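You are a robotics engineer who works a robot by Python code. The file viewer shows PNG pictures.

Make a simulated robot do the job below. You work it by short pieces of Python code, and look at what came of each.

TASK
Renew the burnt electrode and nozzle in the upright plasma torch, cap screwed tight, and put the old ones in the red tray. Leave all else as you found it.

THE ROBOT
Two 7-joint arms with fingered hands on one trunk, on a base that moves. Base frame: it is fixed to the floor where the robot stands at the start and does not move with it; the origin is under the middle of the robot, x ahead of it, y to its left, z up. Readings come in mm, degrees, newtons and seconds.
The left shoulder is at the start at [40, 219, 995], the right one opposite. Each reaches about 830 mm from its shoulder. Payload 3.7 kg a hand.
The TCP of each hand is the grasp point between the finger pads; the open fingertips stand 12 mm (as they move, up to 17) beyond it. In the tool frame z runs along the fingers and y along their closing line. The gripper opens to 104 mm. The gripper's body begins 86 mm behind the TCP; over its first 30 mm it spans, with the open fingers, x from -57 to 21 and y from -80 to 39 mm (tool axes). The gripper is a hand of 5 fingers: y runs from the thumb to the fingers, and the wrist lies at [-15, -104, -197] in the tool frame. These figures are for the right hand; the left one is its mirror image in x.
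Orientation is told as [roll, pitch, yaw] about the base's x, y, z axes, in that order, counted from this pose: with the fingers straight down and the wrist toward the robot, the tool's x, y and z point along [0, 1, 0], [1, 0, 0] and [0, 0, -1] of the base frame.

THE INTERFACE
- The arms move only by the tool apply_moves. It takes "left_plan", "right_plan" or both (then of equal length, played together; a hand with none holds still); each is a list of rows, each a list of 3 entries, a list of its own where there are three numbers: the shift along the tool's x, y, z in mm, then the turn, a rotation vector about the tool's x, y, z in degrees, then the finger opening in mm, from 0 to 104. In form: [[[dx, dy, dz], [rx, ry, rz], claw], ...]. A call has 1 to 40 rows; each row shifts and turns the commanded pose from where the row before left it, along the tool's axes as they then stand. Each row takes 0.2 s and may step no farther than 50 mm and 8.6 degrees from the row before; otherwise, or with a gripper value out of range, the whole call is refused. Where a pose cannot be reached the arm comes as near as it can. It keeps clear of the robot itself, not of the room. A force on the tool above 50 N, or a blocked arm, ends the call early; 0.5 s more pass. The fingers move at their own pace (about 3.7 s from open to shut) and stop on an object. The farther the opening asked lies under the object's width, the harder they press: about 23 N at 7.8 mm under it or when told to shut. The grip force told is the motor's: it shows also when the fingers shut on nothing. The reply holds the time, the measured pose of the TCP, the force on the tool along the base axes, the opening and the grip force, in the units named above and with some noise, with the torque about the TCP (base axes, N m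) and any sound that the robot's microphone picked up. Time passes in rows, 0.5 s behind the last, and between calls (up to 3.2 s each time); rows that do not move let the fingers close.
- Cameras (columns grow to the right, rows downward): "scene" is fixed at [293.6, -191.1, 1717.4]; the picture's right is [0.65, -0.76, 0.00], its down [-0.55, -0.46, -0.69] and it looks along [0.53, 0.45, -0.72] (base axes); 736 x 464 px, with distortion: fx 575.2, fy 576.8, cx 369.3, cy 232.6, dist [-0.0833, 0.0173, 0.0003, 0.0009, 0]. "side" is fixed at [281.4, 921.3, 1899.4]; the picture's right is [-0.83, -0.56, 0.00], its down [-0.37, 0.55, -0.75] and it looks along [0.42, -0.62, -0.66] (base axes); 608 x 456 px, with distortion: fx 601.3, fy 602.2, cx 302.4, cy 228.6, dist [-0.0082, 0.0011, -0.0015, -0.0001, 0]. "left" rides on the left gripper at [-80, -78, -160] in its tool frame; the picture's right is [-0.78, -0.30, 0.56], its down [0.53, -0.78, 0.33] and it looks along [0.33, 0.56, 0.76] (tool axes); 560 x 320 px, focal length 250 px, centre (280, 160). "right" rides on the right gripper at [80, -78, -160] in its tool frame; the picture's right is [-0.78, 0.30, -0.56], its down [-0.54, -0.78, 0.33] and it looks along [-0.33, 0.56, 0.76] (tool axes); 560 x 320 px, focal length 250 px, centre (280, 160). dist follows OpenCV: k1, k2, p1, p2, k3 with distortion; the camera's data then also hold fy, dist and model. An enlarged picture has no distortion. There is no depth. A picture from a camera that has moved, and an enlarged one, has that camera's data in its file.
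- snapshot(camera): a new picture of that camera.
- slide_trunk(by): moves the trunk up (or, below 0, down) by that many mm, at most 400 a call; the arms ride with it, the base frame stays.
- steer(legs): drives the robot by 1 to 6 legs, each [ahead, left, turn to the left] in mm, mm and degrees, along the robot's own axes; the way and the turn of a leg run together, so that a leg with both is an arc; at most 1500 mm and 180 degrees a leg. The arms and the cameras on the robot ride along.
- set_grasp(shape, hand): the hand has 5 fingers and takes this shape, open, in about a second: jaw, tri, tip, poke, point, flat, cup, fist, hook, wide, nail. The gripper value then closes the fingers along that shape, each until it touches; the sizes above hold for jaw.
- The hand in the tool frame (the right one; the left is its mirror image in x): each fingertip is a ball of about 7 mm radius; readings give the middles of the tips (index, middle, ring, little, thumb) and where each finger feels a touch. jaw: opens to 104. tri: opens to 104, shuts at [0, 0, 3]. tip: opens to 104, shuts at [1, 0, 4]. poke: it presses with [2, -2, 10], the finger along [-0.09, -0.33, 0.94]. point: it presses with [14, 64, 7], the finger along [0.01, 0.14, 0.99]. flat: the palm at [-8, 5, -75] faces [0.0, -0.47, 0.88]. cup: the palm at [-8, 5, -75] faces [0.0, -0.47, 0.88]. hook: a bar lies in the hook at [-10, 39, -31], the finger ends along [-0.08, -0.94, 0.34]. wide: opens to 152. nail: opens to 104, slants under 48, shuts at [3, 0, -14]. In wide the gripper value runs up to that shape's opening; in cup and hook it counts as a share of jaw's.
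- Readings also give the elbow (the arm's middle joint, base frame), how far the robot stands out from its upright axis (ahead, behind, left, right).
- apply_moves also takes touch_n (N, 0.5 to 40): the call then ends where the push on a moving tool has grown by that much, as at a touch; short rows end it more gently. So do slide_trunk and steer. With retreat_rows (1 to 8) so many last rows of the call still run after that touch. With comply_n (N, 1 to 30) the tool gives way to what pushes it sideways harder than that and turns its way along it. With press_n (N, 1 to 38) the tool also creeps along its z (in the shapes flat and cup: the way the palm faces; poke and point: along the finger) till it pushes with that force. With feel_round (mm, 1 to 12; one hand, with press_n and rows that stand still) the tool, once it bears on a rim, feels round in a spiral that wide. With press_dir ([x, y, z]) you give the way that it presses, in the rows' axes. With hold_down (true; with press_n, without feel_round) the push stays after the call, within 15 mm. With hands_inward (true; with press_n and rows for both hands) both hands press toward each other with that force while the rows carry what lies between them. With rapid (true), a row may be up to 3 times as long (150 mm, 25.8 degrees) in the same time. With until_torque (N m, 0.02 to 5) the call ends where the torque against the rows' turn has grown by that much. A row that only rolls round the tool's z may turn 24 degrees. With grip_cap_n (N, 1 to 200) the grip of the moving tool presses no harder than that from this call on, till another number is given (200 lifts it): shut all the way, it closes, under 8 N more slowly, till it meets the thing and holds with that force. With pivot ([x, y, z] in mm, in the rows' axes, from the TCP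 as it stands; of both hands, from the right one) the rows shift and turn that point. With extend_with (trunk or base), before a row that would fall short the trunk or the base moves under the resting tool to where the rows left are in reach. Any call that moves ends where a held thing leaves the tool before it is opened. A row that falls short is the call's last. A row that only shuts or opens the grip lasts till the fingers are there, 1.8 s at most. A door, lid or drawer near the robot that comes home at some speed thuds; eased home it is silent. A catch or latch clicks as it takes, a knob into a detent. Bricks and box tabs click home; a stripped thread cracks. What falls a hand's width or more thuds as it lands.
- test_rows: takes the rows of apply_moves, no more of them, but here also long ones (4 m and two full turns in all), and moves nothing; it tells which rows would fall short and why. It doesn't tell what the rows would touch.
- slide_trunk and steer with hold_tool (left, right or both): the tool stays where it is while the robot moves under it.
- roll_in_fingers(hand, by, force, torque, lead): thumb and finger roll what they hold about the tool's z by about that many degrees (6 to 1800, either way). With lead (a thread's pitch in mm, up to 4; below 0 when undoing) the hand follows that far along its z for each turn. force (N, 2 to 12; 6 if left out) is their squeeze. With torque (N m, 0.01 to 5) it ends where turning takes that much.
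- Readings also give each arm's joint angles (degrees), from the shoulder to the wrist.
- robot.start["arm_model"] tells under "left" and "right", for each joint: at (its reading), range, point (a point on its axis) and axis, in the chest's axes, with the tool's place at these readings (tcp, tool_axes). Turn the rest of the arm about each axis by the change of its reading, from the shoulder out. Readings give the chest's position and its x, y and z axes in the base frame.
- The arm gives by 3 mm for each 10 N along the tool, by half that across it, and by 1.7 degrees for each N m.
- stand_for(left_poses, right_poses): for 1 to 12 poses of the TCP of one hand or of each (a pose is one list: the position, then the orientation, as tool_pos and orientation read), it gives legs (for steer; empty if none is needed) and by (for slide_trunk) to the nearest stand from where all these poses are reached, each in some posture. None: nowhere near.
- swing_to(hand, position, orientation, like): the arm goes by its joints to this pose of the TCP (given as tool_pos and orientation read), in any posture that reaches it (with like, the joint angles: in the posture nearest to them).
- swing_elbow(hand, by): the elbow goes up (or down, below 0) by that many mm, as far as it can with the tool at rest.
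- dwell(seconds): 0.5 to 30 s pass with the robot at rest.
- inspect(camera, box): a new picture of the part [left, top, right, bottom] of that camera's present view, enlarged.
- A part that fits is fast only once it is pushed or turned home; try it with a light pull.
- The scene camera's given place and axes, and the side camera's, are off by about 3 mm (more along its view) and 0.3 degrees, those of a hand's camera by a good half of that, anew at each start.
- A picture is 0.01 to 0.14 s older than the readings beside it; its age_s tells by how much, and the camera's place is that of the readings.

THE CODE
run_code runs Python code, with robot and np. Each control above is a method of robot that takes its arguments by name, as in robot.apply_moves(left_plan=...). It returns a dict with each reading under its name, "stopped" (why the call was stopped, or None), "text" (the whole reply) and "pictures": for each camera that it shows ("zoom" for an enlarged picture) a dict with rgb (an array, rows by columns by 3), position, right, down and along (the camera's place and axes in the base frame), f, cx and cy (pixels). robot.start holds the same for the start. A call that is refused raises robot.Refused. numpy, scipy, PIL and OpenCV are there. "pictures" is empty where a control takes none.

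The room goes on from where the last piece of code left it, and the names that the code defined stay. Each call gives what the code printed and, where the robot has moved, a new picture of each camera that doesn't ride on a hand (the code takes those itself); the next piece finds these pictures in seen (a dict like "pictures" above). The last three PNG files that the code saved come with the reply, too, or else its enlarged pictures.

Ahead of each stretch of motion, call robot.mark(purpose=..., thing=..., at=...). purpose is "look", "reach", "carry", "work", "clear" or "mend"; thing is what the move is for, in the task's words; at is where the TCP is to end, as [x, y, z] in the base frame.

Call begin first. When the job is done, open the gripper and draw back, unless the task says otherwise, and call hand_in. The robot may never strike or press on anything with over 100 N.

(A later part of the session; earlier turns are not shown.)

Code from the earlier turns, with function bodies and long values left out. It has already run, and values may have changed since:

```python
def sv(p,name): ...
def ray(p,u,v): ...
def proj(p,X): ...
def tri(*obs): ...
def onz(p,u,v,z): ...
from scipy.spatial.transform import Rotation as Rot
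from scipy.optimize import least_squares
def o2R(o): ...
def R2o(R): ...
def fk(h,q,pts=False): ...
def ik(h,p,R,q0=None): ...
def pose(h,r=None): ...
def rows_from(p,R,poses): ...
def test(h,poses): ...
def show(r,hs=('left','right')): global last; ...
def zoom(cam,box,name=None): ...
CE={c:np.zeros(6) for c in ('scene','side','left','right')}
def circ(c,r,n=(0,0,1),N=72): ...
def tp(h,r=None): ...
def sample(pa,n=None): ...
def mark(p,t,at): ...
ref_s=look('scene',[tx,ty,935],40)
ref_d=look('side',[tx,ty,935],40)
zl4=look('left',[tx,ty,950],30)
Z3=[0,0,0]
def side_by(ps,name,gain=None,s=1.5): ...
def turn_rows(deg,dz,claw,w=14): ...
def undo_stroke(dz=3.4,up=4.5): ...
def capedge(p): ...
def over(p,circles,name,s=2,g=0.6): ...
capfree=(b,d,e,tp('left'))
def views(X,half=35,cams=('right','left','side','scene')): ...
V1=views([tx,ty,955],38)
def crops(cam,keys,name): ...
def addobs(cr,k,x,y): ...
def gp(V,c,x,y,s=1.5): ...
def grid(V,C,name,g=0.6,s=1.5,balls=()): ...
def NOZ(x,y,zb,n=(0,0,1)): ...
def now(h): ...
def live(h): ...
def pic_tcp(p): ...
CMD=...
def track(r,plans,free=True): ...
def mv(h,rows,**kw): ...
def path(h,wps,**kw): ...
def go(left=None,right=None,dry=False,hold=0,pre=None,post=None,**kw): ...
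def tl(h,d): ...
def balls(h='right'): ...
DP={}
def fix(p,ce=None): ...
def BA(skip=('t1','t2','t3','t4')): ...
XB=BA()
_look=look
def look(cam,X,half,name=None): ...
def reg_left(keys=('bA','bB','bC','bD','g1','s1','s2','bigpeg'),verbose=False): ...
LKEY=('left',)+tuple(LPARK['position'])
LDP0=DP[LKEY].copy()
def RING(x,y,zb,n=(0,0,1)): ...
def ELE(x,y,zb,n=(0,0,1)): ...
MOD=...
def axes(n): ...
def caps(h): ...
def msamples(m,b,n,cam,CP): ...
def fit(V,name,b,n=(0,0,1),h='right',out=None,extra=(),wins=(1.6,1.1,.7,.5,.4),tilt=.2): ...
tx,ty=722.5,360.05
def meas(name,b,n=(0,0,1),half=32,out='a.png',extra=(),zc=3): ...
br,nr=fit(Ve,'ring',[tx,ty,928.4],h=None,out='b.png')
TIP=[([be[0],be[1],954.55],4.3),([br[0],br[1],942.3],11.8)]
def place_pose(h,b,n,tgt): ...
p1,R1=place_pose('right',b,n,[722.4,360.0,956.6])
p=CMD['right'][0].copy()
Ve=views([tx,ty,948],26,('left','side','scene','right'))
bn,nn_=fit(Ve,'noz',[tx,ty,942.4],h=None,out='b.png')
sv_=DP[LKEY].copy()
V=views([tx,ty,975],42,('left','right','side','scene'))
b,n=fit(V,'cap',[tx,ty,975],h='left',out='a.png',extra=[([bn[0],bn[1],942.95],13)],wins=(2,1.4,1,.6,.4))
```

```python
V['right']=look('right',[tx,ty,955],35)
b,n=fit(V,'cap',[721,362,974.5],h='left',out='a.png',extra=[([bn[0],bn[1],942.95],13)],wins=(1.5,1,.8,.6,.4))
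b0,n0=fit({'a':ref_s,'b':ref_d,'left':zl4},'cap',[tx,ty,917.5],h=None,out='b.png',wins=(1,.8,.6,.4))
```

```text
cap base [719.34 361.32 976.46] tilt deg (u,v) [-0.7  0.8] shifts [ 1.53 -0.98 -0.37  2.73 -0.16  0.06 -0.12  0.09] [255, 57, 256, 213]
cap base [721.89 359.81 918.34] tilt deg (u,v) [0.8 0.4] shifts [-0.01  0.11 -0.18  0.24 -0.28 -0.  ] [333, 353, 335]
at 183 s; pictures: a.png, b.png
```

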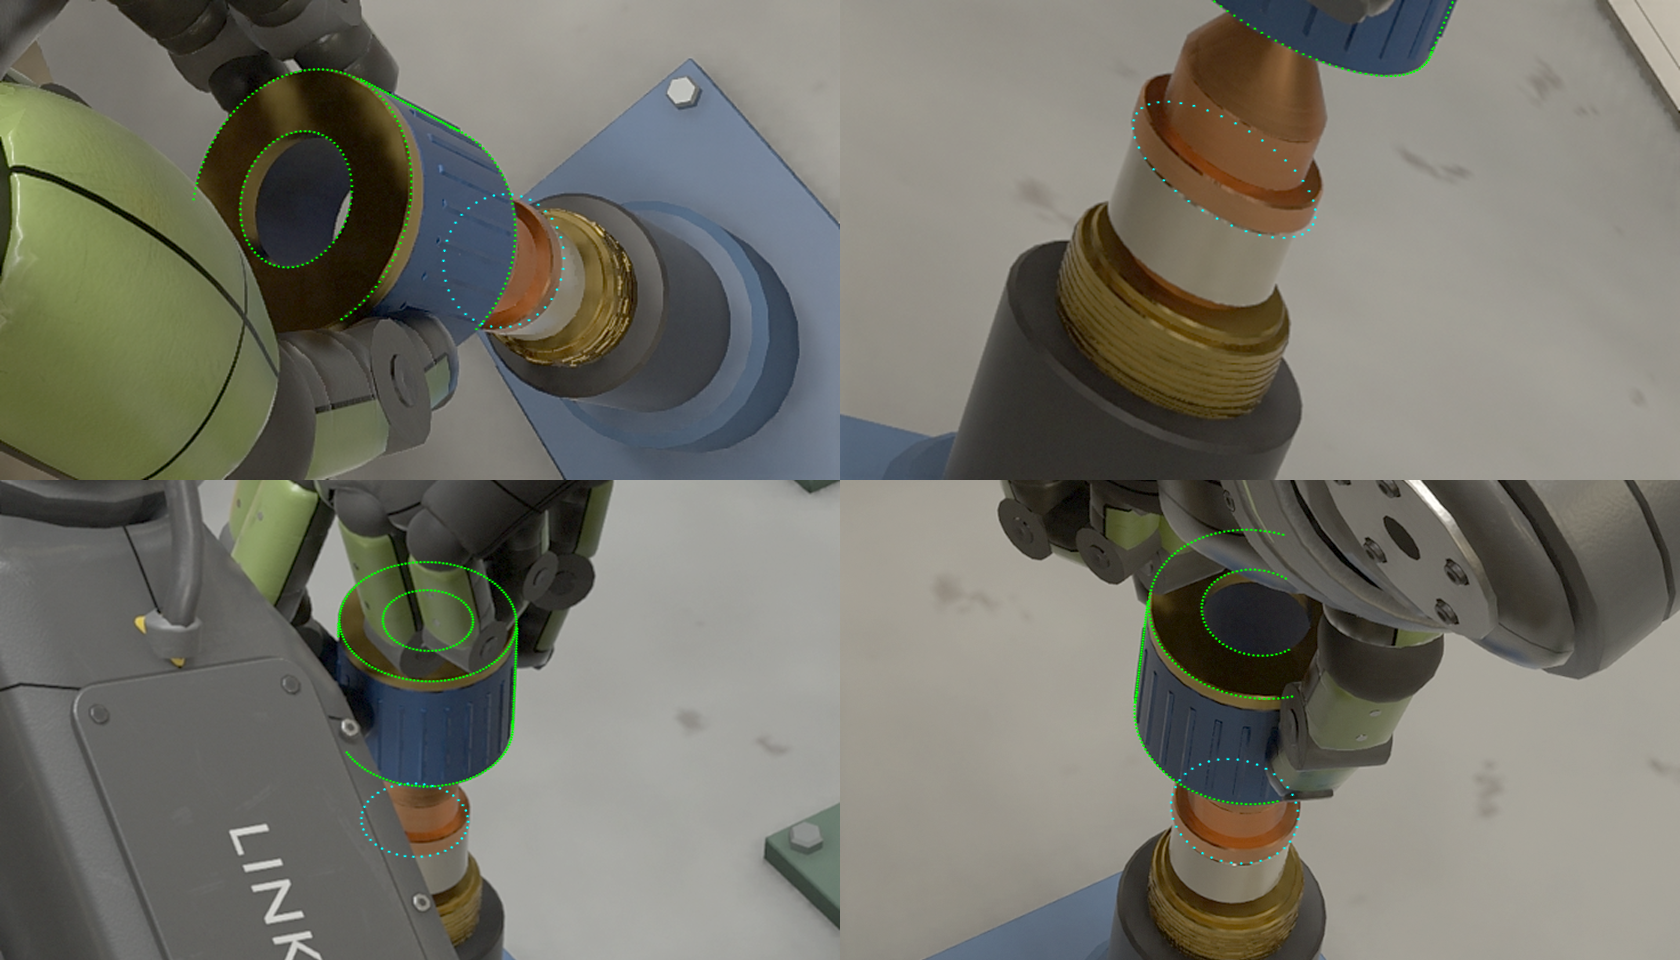

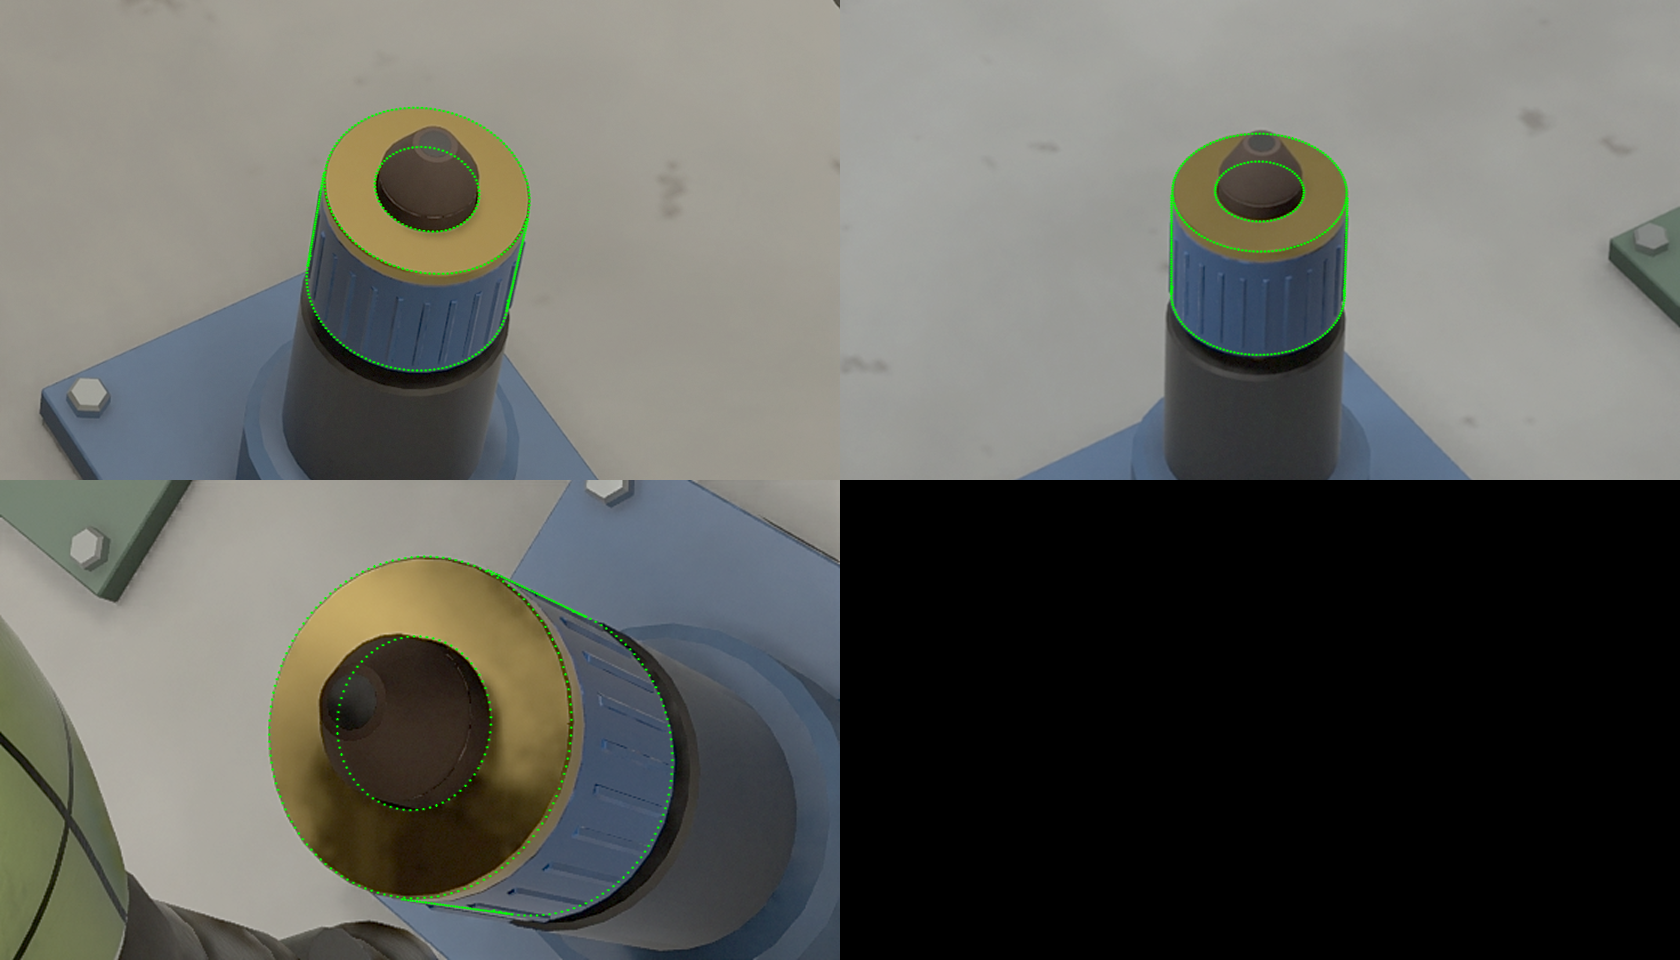

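```python
MOD['cap']=dict(prof=[(20.7,0),(20.7,33.7)],circ=[(20.7,0),(20.6,33.9),(10.6,34)])
MOD['body']=dict(prof=[(22,-30),(22,-1),(21,0)],circ=[(21,0),(22,-1)])
b0,n0=fit({'a':ref_s,'b':ref_d,'left':zl4},'cap',[tx,ty,917.8],h=None,wins=(1,.8,.6,.4))
VB={'a':look('scene',[tx,ty,915],35),'b':Ve['side']}
bb,nb=fit(VB,'body',[tx,ty,911.4],h=None,wins=(1,.8,.6,.4),out='b.png')
cL=crops('left',['bA','bB','bC','bD'],'a.png');cR=crops('right',['bA','bB','bC','bD'],'c.png')
```

```text
cap base [721.61 359.9  918.77] tilt deg (u,v) [0.9 0.2] shifts [ 0.    0.26 -0.08  0.27 -0.24  0.13] [322, 300, 319]
body base [722.59 360.01 910.74] tilt deg (u,v) [-0. -0.] shifts [-0.04 -0.03  0.05 -0.05] [309, 319]
at 183 s; pictures: b.png, a.png, c.png
```

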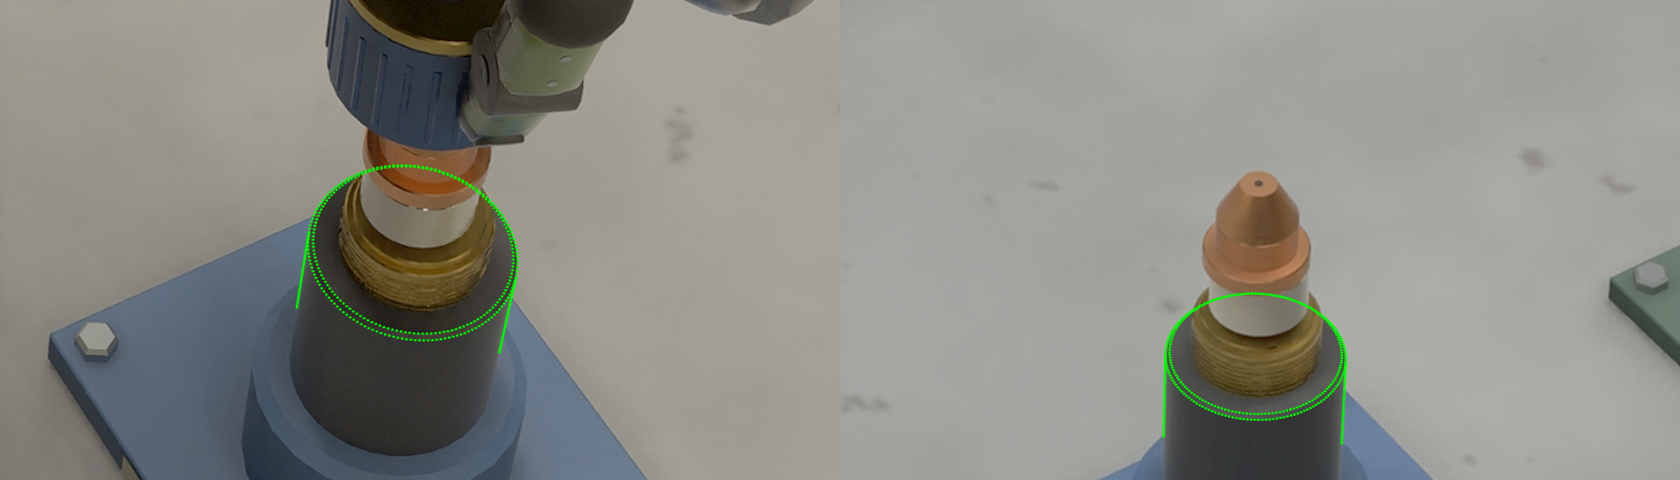

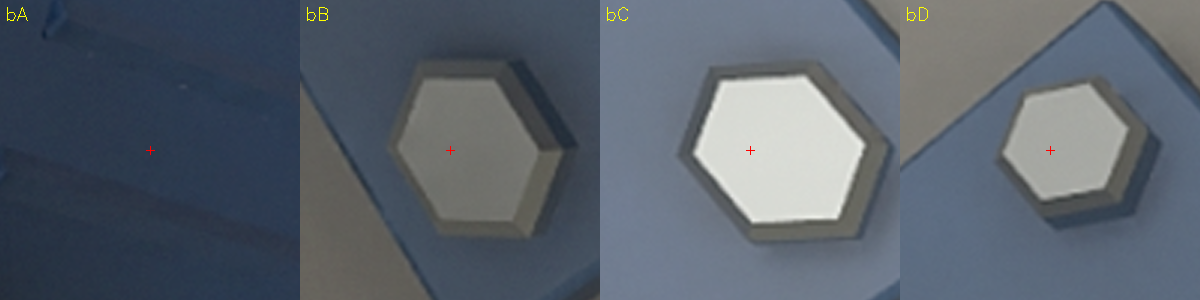

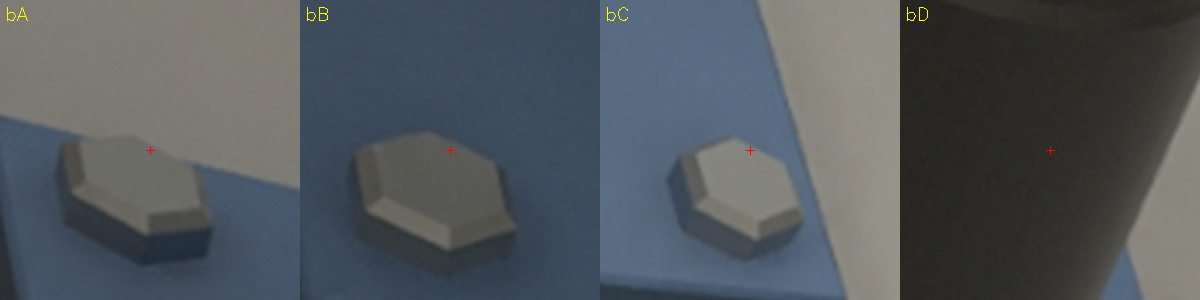

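```python
def pin(cr,pts):
    obs=[]
    for k,x,y in pts:
        p,u,v,i=cr[k];obs.append((p,XB[k],np.array([u+(x-150-300*i)/3,v+(y-150)/3])))
    c=p['cam'];f=lambda x: np.concatenate([(proj(fix(p,{c:CE[c]+x}),X)-uv)/.5 for p,X,uv in obs]+[x/[1,1,1,.1,.1,.1]])
    s=least_squares(f,np.zeros(6));DP[(c,)+tuple(p['position'])]=s.x;print(c,s.x.round(2),s.fun.round(1))
pin(cL,[('bB',470,150),('bC',780,150),('bD',1066,141)]);pin(cR,[('bA',140,174),('bB',438,177),('bC',742,174)])
for rb,rt,hh in [(21,20.8,34.3),(21.2,20.8,34.3),(21,20.6,34.6),(21,20.9,34.6),(21,20.9,35)]:
    MOD['cap']=dict(prof=[(21,0),(21,hh)],circ=[(rb,0),(rt,hh),(10.6,hh)]);print(rb,rt,hh)
    b0,n0=fit({'a':ref_s,'b':ref_d,'c':zl4},'cap',[tx,ty,917.3],h=None,wins=(.8,.6,.4))
    b,n=fit({'l':V['left'],'r':V['right'],'side':V['side'],'scene':V['scene']},'cap',[720.2,361.4,975.4],h='left',out='a.png',extra=[([bn[0],bn[1],942.95],13)],wins=(1,.8,.6,.4));print('   diff',(b-b0).round(2),np.degrees(n-n0)[:2].round(1))
```

```text
left [-0.53  0.24  1.54 -0.07 -0.02  0.02] [ 0.   1.2 -1.2 -1.2  1.3  0.1 -0.5  0.2  1.5 -0.7 -0.2  0.2]
right [ 0.28 -1.37  0.57  0.08  0.02  0.02] [-0.2  0.2  0.4 -0.2 -0.2 -0.1  0.3 -1.4  0.6  0.8  0.2  0.2]
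21 20.8 34.3
cap base [722.   359.85 917.99] tilt deg (u,v) [0.6 0.4] shifts [ 0.06  0.2  -0.15  0.3  -0.23  0.02] [347, 353, 346]
cap base [719.97 361.58 975.35] tilt deg (u,v) [-0.8  0.8] shifts [ 0.1  -0.26  0.02  0.09  0.24 -0.24 -0.36  0.01] [260, 56, 257, 215]
   diff [-2.03  1.73 57.36] [-1.4  0.4]
21.2 20.8 34.3
cap base [722.19 359.86 917.98] tilt deg (u,v) [0.2 0.4] shifts [ 0.05  0.15 -0.13  0.28 -0.24 -0.  ] [362, 359, 358]
cap base [720.03 361.89 975.37] tilt deg (u,v) [-1.   0.4] shifts [ 0.16 -0.22 -0.02  0.02  0.31 -0.33 -0.25 -0.02] [263, 54, 264, 213]
   diff [-2.16  2.03 57.38] [-1.2  0.1]
21 20.6 34.6
cap base [722.05 360.1  918.13] tilt deg (u,v) [ 0.3 -0. ] shifts [ 0.06  0.37 -0.12  0.37 -0.26  0.09] [337, 357, 351]
cap base [720.07 361.7  975.12] tilt deg (u,v) [-1.   0.9] shifts [ 0.14 -0.18  0.05 -0.02  0.24 -0.26 -0.26  0.05] [260, 58, 249, 214]
   diff [-1.98  1.61 56.99] [-1.3  0.9]
21 20.9 34.6
cap base [722.09 359.82 917.46] tilt deg (u,v) [0.6 0.4] shifts [-0.01  0.05 -0.11  0.17 -0.22 -0.04] [348, 359, 341]
cap base [720.03 361.69 975.23] tilt deg (u,v) [-0.9  0.6] shifts [ 0.17 -0.21  0.06 -0.    0.33 -0.23 -0.33  0.01] [261, 57, 259, 215]
   diff [-2.06  1.87 57.77] [-1.5  0.3]
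21 20.9 35
cap base [722.3  359.82 917.13] tilt deg (u,v) [0.3 0.3] shifts [-0.04  0.01 -0.07  0.11 -0.18 -0.06] [359, 360, 343]
cap base [720.19 361.85 975.05] tilt deg (u,v) [-1.2  0.4] shifts [ 0.32 -0.18  0.08 -0.14  0.37 -0.22 -0.3   0.05] [259, 58, 258, 210]
   diff [-2.11  2.02 57.92] [-1.5  0.1]
at 183 s; pictures: a.png
```

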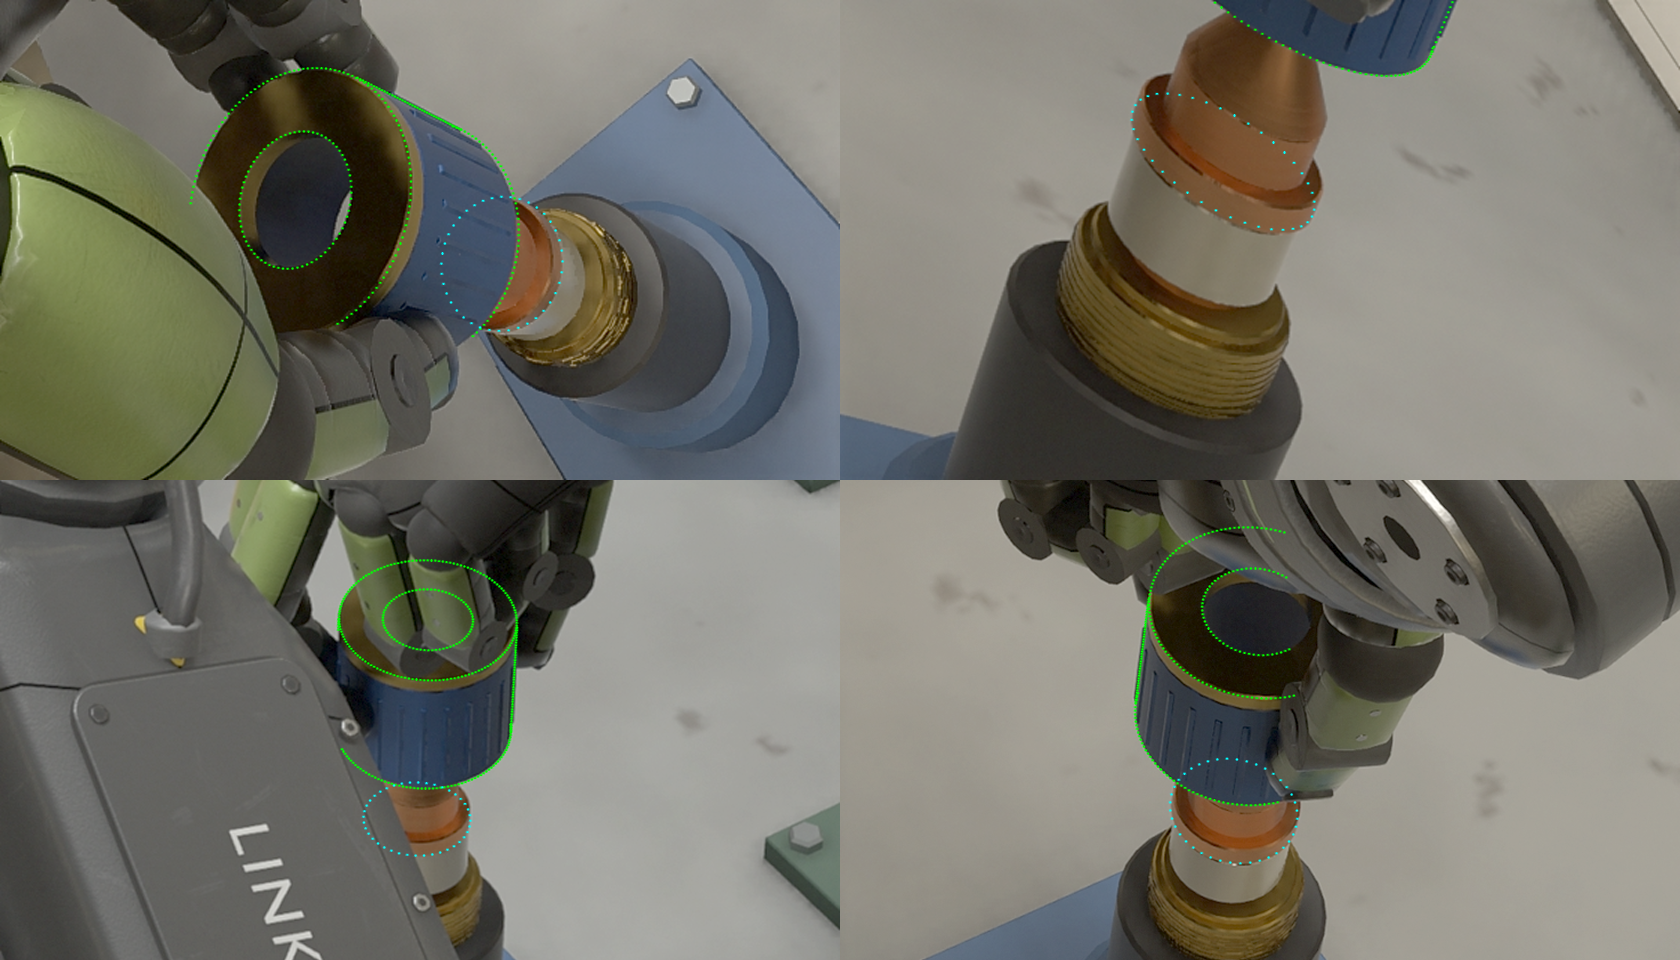

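```python
MOD['cap']=dict(prof=[(21,0),(21,34.6)],circ=[(21,0),(20.9,34.6),(10.6,34.6)]);b0=np.array([722.1,359.85,917.5])
b=np.array([720.05,361.7,975.2]);n=np.array([np.radians(-1.2),np.radians(.4),1]);n/=np.linalg.norm(n)
p1,R1=place_pose('left',b,n,[722.15,359.9,962])
mark('carry','cap',p1+[0,0,-39])
r=go(left=path('left',[(p1,R1,22,6),(p1+[0,0,-31],R1,22,8)],k=2),hold=1)
V=views([tx,ty,940],38,('left','right','side','scene'));b,n=fit(V,'cap',[722.15,359.9,931],h='left',out='a.png',extra=[([722.55,360,910.75],21)],wins=(1.5,1,.8,.6,.4))
```

```text
t 184.8 stopped: None
left T [725.7 358.9 952. ] [ 0.8 -0.3 79.7] F [-0.5  0.3 -1. ] M [0.03 0.   0.  ] gap 30.5 grip 23.2
  > left_touch: [[-6.8, 17.8, 4.1], [9.2, 18.1, 4.1], -, -, [-0.4, -21.0, 3.1]]
  > left joints allow a turn about the tool's z of: [310.0, -40.0]
  resid left [ 0.5  1.  -0.1]
  cmd left [725.42 358.53 951.71] [ 1.19 -0.19 79.96]
cap base [722.56 359.82 931.12] tilt deg (u,v) [ 0.7 -0.1] shifts [ 0.78  0.52  0.62  1.89 -0.02  0.04  0.01 -0.06] [205, 154, 255, 215]
at 185 s; pictures: scene, side, a.png
```

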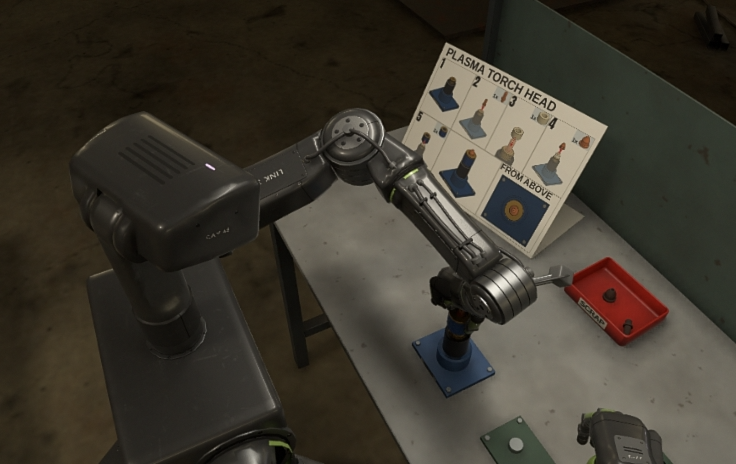

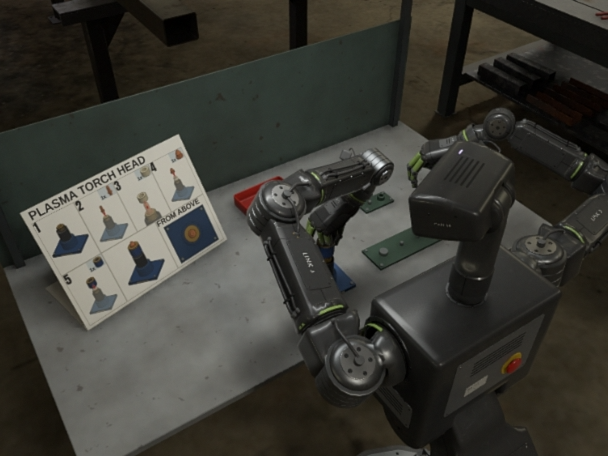

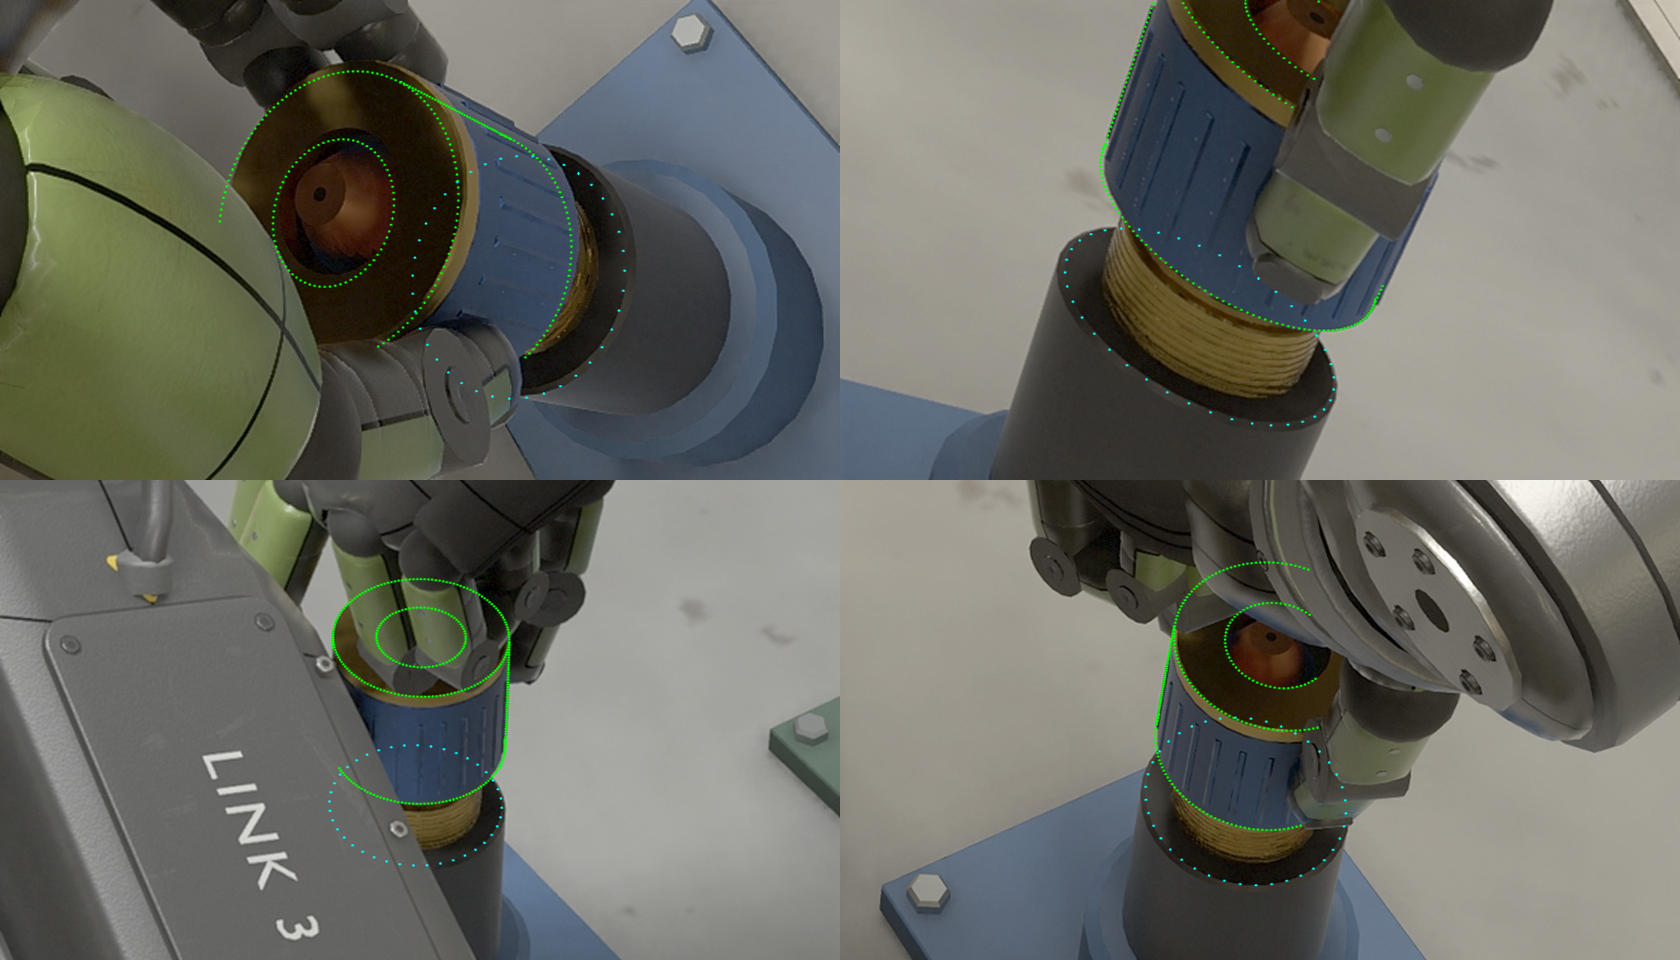

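```python
z_before=CMD['left'][0].copy();R_before=CMD['left'][1].copy()
mark('carry','cap',z_before+[-.3,0,-8.5])
r=mv('left',[[tl('left',[-.3,.1,-1.5]),Z3,22]]+[[tl('left',[0,0,-d]),Z3,22] for d in (1.8,1.8,1.5,1.2,1,1,.8,.8)]+[[Z3,Z3,22]]*2,touch_n=4)
V=views([tx,ty,935],38,('left','right','side','scene'));print(capedge(V['side']),capedge(V['scene']),capedge(ref_d),capedge(ref_s))
b,n=fit(V,'cap',[722.2,359.9,capedge(V['side'])],h='left',out='a.png',extra=[([722.55,360,910.75],21)],wins=(2,1.5,1,.8,.6,.4))
```

```text
t 187.5 stopped: stopped in row 11 (left hand): the force on the tool changed by as much as was asked; the commanded pose now lies on the row's line, as far along as the tool got
left T [725.6 359.2 941.3] [ 0.6 -0.3 79.8] F [-0.7 -1.8  1. ] M [-0.    0.03  0.04] gap 30.4 grip 23.0
  > left_mean force: [0.27, -0.23, 3.95]
  > left_touch: [[-6.4, 17.7, 4.3], [9.6, 19.4, 4.2], -, -, [1.1, -20.4, 3.2]]
  > right_mean force: [-0.02, 0.56, 0.14]
  > left joints allow a turn about the tool's z of: [310.0, -40.0]
  > stopped in row 11 (left hand): the force on the tool changed by as much as was asked; the commanded pose now lies on the row's line, as far along as the tool got
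  tips [[-7.4, 20.0, 4.4], [9.0, 22.2, 4.1], [-0.4, -26.2, 2.7]]
  resid left [-0.1  1.1  1.2]
  cmd left [725.07 359.74 941.53] [ 1.   -0.22 79.91]
922.05 921.45 917.25 916.85
cap base [722.18 359.91 922.02] tilt deg (u,v) [-0.1  0.2] shifts [ 1.04 -0.5   0.94  1.89  0.01 -0.02 -0.08 -0.02] [226, 167, 259, 207]
at 187 s; pictures: scene, side, a.png
```

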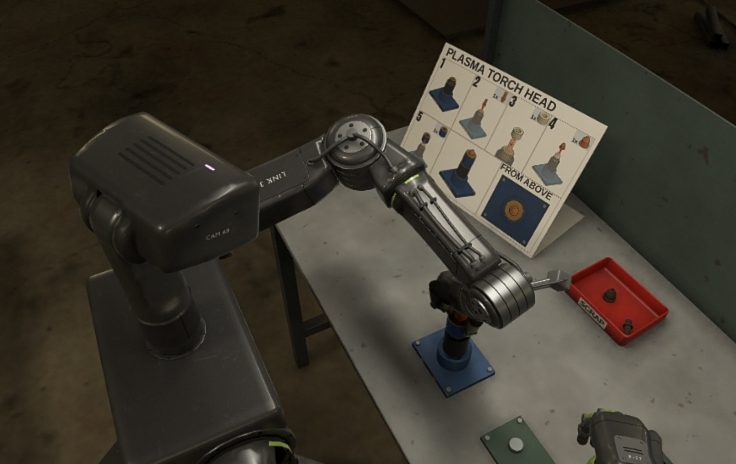

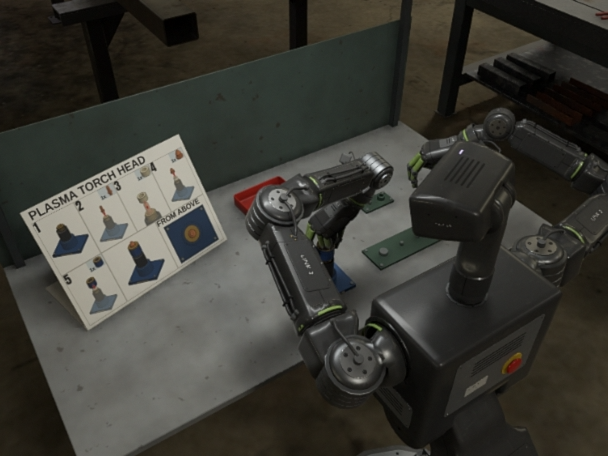

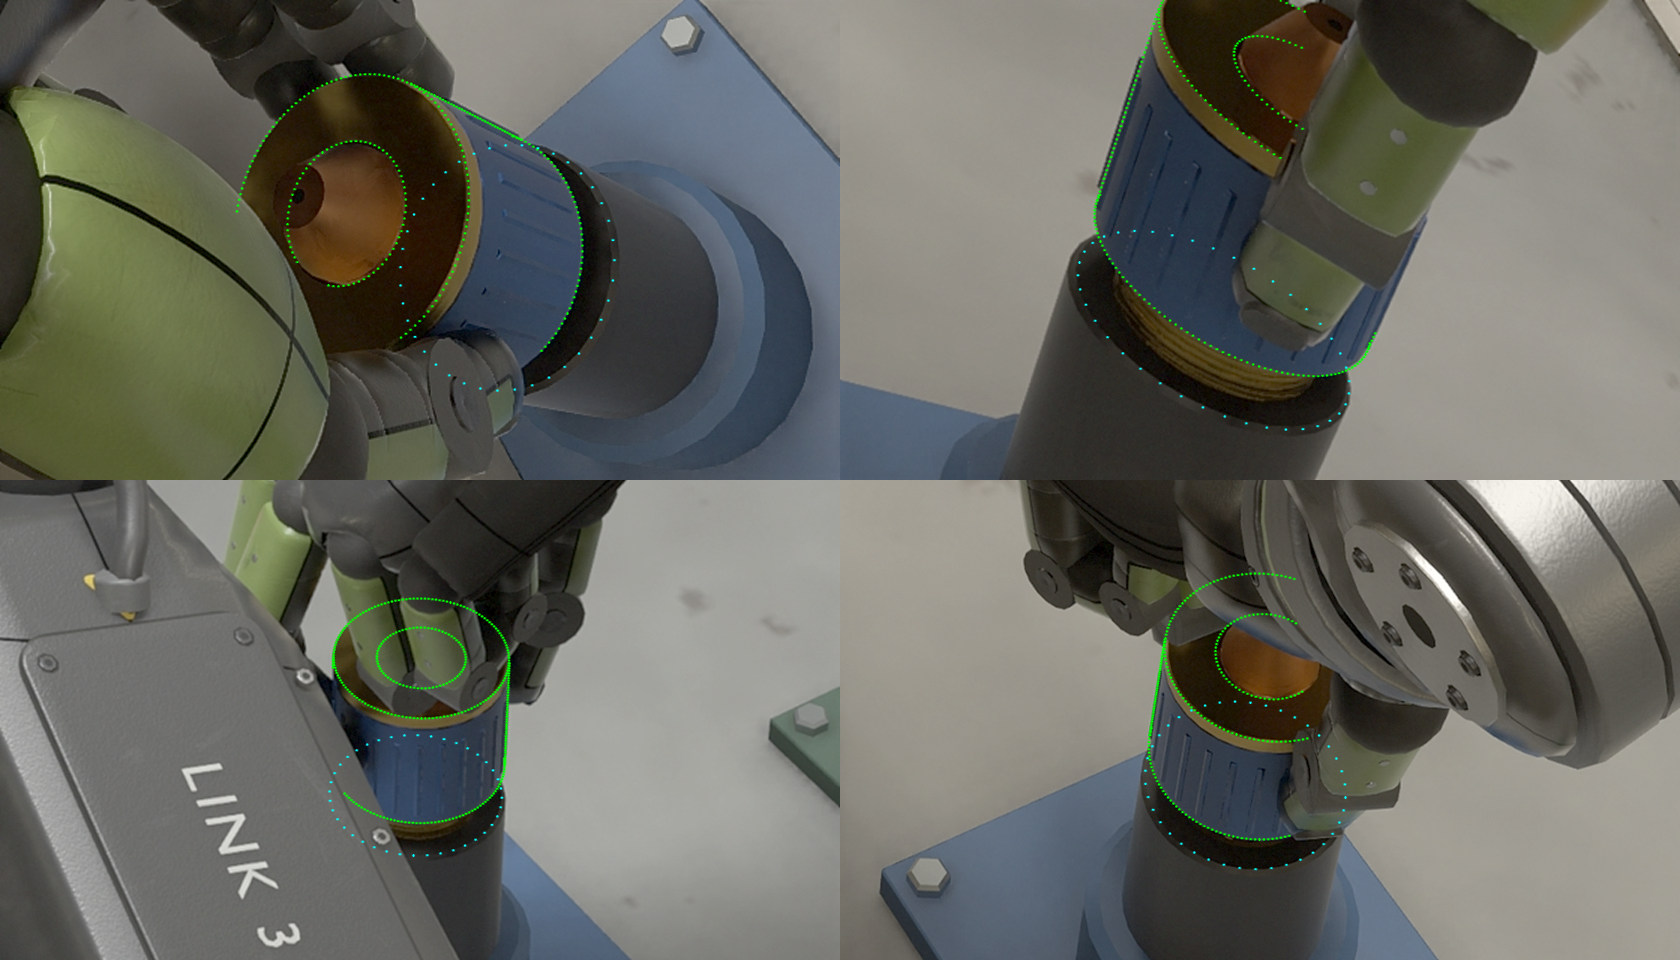

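```python
p0,R0_,_=CMD['left'];piv=np.array([1.8,-.7,0]);c0=p0+R0_@piv
steps=[3,6,8,8,8,8,8,8]+[11]+[14]*11+[9,4];print(sum(steps))
Rl=o2R([0,0,R2o(R0_)[2]]);lev=Rot.from_matrix(R0_.T@Rl).as_rotvec();poses=[];a=0
for i,s in enumerate(steps):
    a+=s;R=Rot.from_euler('z',-a,degrees=True).as_matrix()@R0_@Rot.from_rotvec(lev*np.clip((i-3)/4,0,1)).as_matrix();f=a/sum(steps)
    c=c0+np.r_[(np.array([722.6,359.6])-c0[:2])*f,-min(.8,.4*(i+1))-a/360*1.55];poses.append((c-R@piv,R,22))
rows=rows_from(p0,R0_,poses)
for q in rows[8:]: q[1][0]=q[1][1]=0
rows+=[[Z3,Z3,22]]*2
t=robot.test_rows(left_plan=rows)['text'];print(t);assert 'every row' in t
mark('work','cap',poses[-1][0]);r=mv('left',rows,until_torque=.4)
def capcheck():
    V=views([tx,ty,935],38,('left','right','side','scene'));print('cap above tight (side, scene)',round(capedge(V['side'])-917.25,2),round(capedge(V['scene'])-916.85,2));grid(V,[],'a.png',s=1.1);return V
V=capcheck()
```

```text
235
every row is in reach
left fingertips at the last pose, as now bent (base frame): [[783.0, 58.0, 936.0], [782.0, 41.0, 936.0], [809.0, 26.0, 1006.0], [810.0, 14.0, 1011.0], [831.0, 51.0, 937.0]]
t 192.3 stopped: None
left T [721.7 360.9 941.6] [   0.2   -0.1 -155.5] F [ 3.  -2.3  3.6] M [-0.03 -0.01  0.05] gap 30.9 grip 23.1
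  > left_mean force: [2.18, -2.36, 2.82]
  > left_touch: [[-5.7, 16.6, 3.9], [9.0, 18.2, 4.2], -, -, [2.7, -21.2, 3.0]]
  > right_mean force: [-0.05, -0.16, 0.17]
  > left joints allow a turn about the tool's z of: [80.0, -270.0]
  tips [[-7.4, 20.0, 4.4], [9.0, 22.2, 4.1], [0.8, -25.9, 2.8]]
  resid left [0.3 0.2 1. ]
  cmd left [721.35 361.06 940.27] [   0.07   -0.03 -155.23]
cap above tight (side, scene) 3.75 3.5
at 192 s; pictures: scene, side, a.png
```

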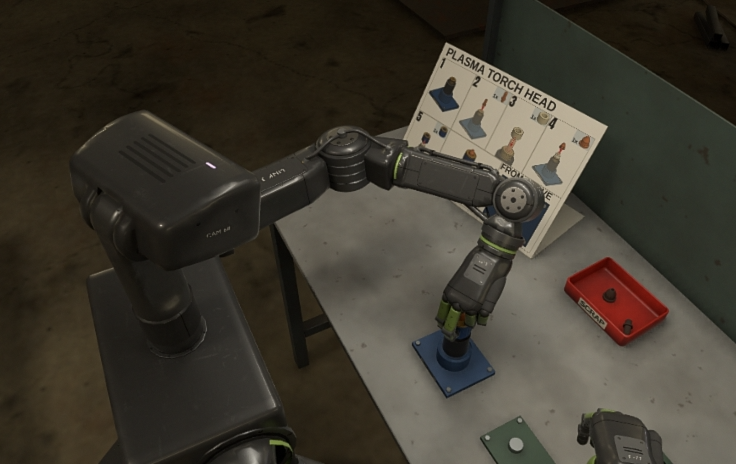

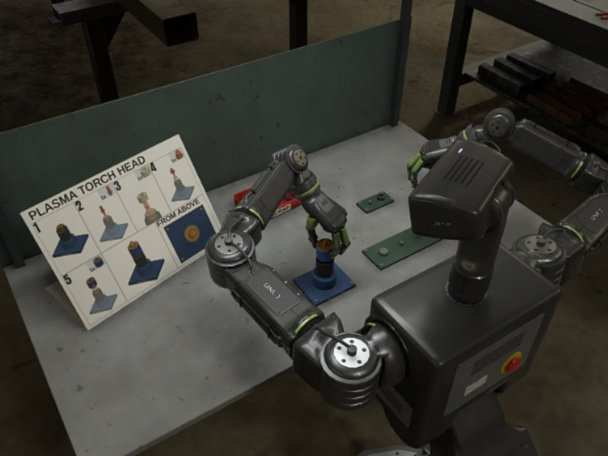

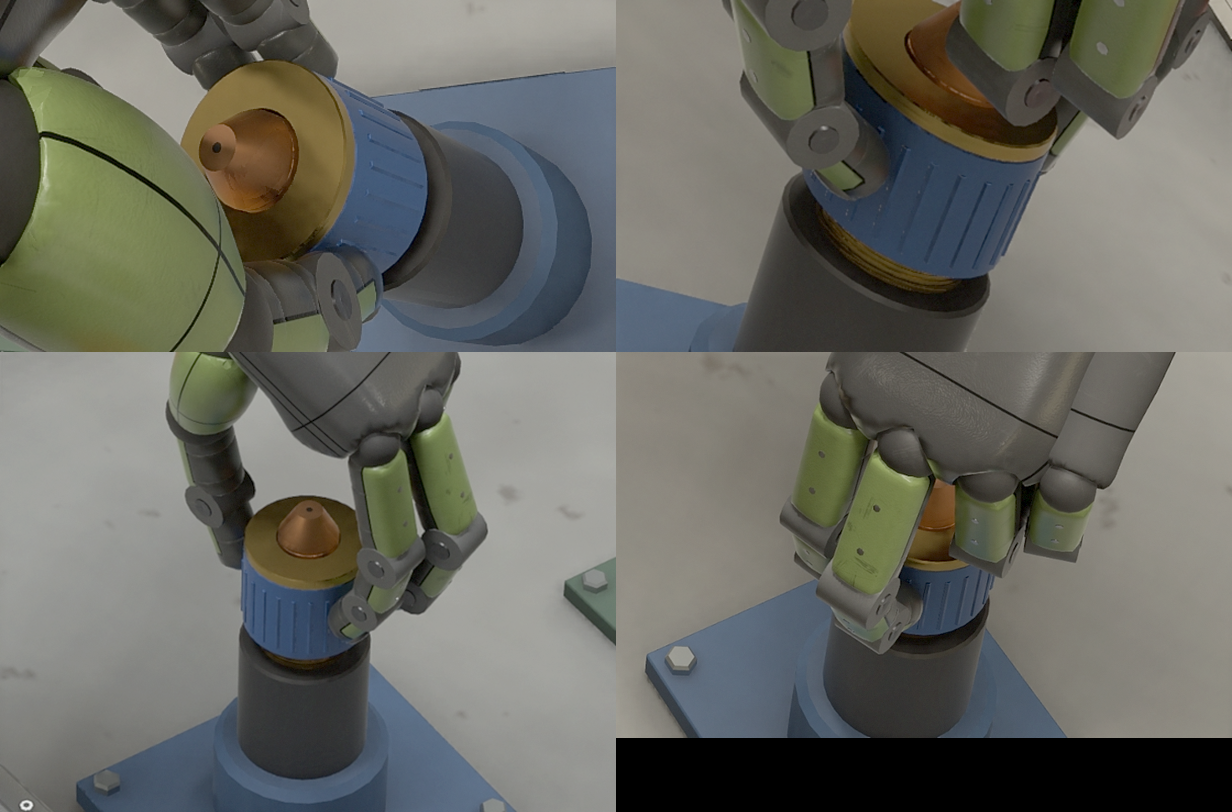

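```python
def rewind(deg,shift=(0,0,0)):
    rows=[[Z3,Z3,54]]+turn_rows(-deg,0,54,20)+[[Z3,Z3,22]];rows[1][0]=tl('left',shift)
    mark('work','cap',CMD['left'][0]+shift);return mv('left',rows)
hts=[3.6]
for i in range(3):
    rewind(235,(1.4,-1.3,0.3) if i==0 else (0,0,0))
    mark('work','cap',CMD['left'][0]+[0,0,-1]);r=mv('left',turn_rows(235,1.0,22,16),until_torque=.4)
    V=capcheck();hts.append(capedge(V['side'])-917.35)
    if r['stopped'] or not .6<hts[-2]-hts[-1]<1.4: break
print(hts)
```

```text
t 198.3 stopped: None
left T [722.8 361.  941.1] [-0.4 -0.2 79.7] F [ 1.   1.4 -1.7] M [-0.03 -0.   -0.03] gap 31.4 grip 23.3
  > left_touch: [[-6.9, 17.7, 4.5], [7.8, 18.9, 4.2], -, -, [1.0, -20.9, 3.0]]
  > left joints allow a turn about the tool's z of: [320.0, -40.0]
  tips [[-9.4, 21.7, 3.6], [10.3, 23.0, 3.8], [-0.6, -26.2, 3.0]]
  resid left [ 0.4  1.5 -0.5]
  cmd left [722.89 360.27 940.42] [-0.14 -0.02 79.75]
t 202.2 stopped: None
left T [721.9 360.  939.7] [   0.3    0.1 -155.3] F [ 2.1 -1.1  0.5] M [-0.02 -0.01  0.02] gap 30.5 grip 23.1
  > left_touch: [[-6.6, 17.3, 3.5], [8.3, 18.9, 4.2], -, -, [1.7, -21.1, 3.1]]
  > left joints allow a turn about the tool's z of: [80.0, -270.0]
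  tips [[-8.4, 21.7, 3.4], [9.0, 22.6, 4.4], [1.0, -26.4, 2.5]]
  resid left [-0.9 -0.1 -0.5]
  cmd left [722.66 360.24 939.29] [   0.12    0.12 -155.27]
cap above tight (side, scene) 2.6 2.65
t 207.6 stopped: None
left T [721.  359.1 939. ] [-0.4 -0.1 79.7] F [-0.  -1.5  0.1] M [-0.02 -0.02 -0.01] gap 31.3 grip 22.3
  > left_touch: [[-7.5, 19.2, 2.9], [8.2, 19.3, 3.8], -, -, [0.2, -21.2, 3.0]]
  > left joints allow a turn about the tool's z of: [320.0, -40.0]
  tips [[-8.9, 22.7, 4.2], [9.0, 22.6, 4.4], [-0.3, -26.5, 3.1]]
  resid left [-1.3 -0.8 -0.3]
  cmd left [722.4  360.09 939.22] [-0.22  0.01 79.72]
t 211.5 stopped: None
left T [722.4 358.7 938.1] [   0.1    0.2 -155.5] F [ 0.6 -2.7 -0.8] M [-0.07  0.02  0.02] gap 31.4 grip 23.1
  > left_touch: [[-7.4, 19.3, 4.0], [7.5, 18.4, 4.2], -, -, [1.5, -21.8, 2.7]]
  > left joints allow a turn about the tool's z of: [80.0, -270.0]
  tips [[-8.7, 23.7, 3.7], [9.0, 22.6, 4.4], [-0.3, -26.5, 3.1]]
  resid left [ 0.9 -1.4 -1.2]
  cmd left [722.56 359.86 938.02] [   0.12    0.18 -155.32]
cap above tight (side, scene) 1.45 1.35
t 217.2 stopped: None
left T [721.7 359.8 937.3] [-0.4 -0.2 79.3] F [-1.1 -1.1  0. ] M [ 0.02 -0.03  0.03] gap 31.3 grip 23.0
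  > left_touch: [[-7.7, 19.3, 4.1], [7.3, 18.8, 4.1], -, -, [-1.0, -21.1, 3.0]]
  > left joints allow a turn about the tool's z of: [320.0, -40.0]
  tips [[-9.6, 23.2, 4.6], [7.3, 23.3, 3.8], [1.4, -25.6, 3.4]]
  resid left [-0.  -0.  -1.3]
  cmd left [722.56 359.86 937.84] [-0.24 -0.03 79.62]
t 221.1 stopped: None
left T [722.9 358.1 936.7] [   0.5    0.  -155.6] F [ 3.3 -1.8 -0.1] M [-0.03 -0.    0.03] gap 30.3 grip 23.1
  > left_touch: [[-8.4, 18.5, 4.0], [8.0, 18.4, 3.7], -, -, [-1.1, -20.7, 3.6]]
  > left joints allow a turn about the tool's z of: [80.0, -270.0]
  tips [[-9.6, 23.2, 4.6], [9.0, 22.1, 4.3], [1.4, -25.6, 3.4]]
  resid left [ 0.6 -1.5 -0.7]
  cmd left [722.64 359.67 936.75] [   0.16    0.19 -155.41]
cap above tight (side, scene) 0.6 -11.85
[3.6, 2.5, 1.3500000000000227, 0.5]
at 221 s; pictures: scene, side, a.png
```

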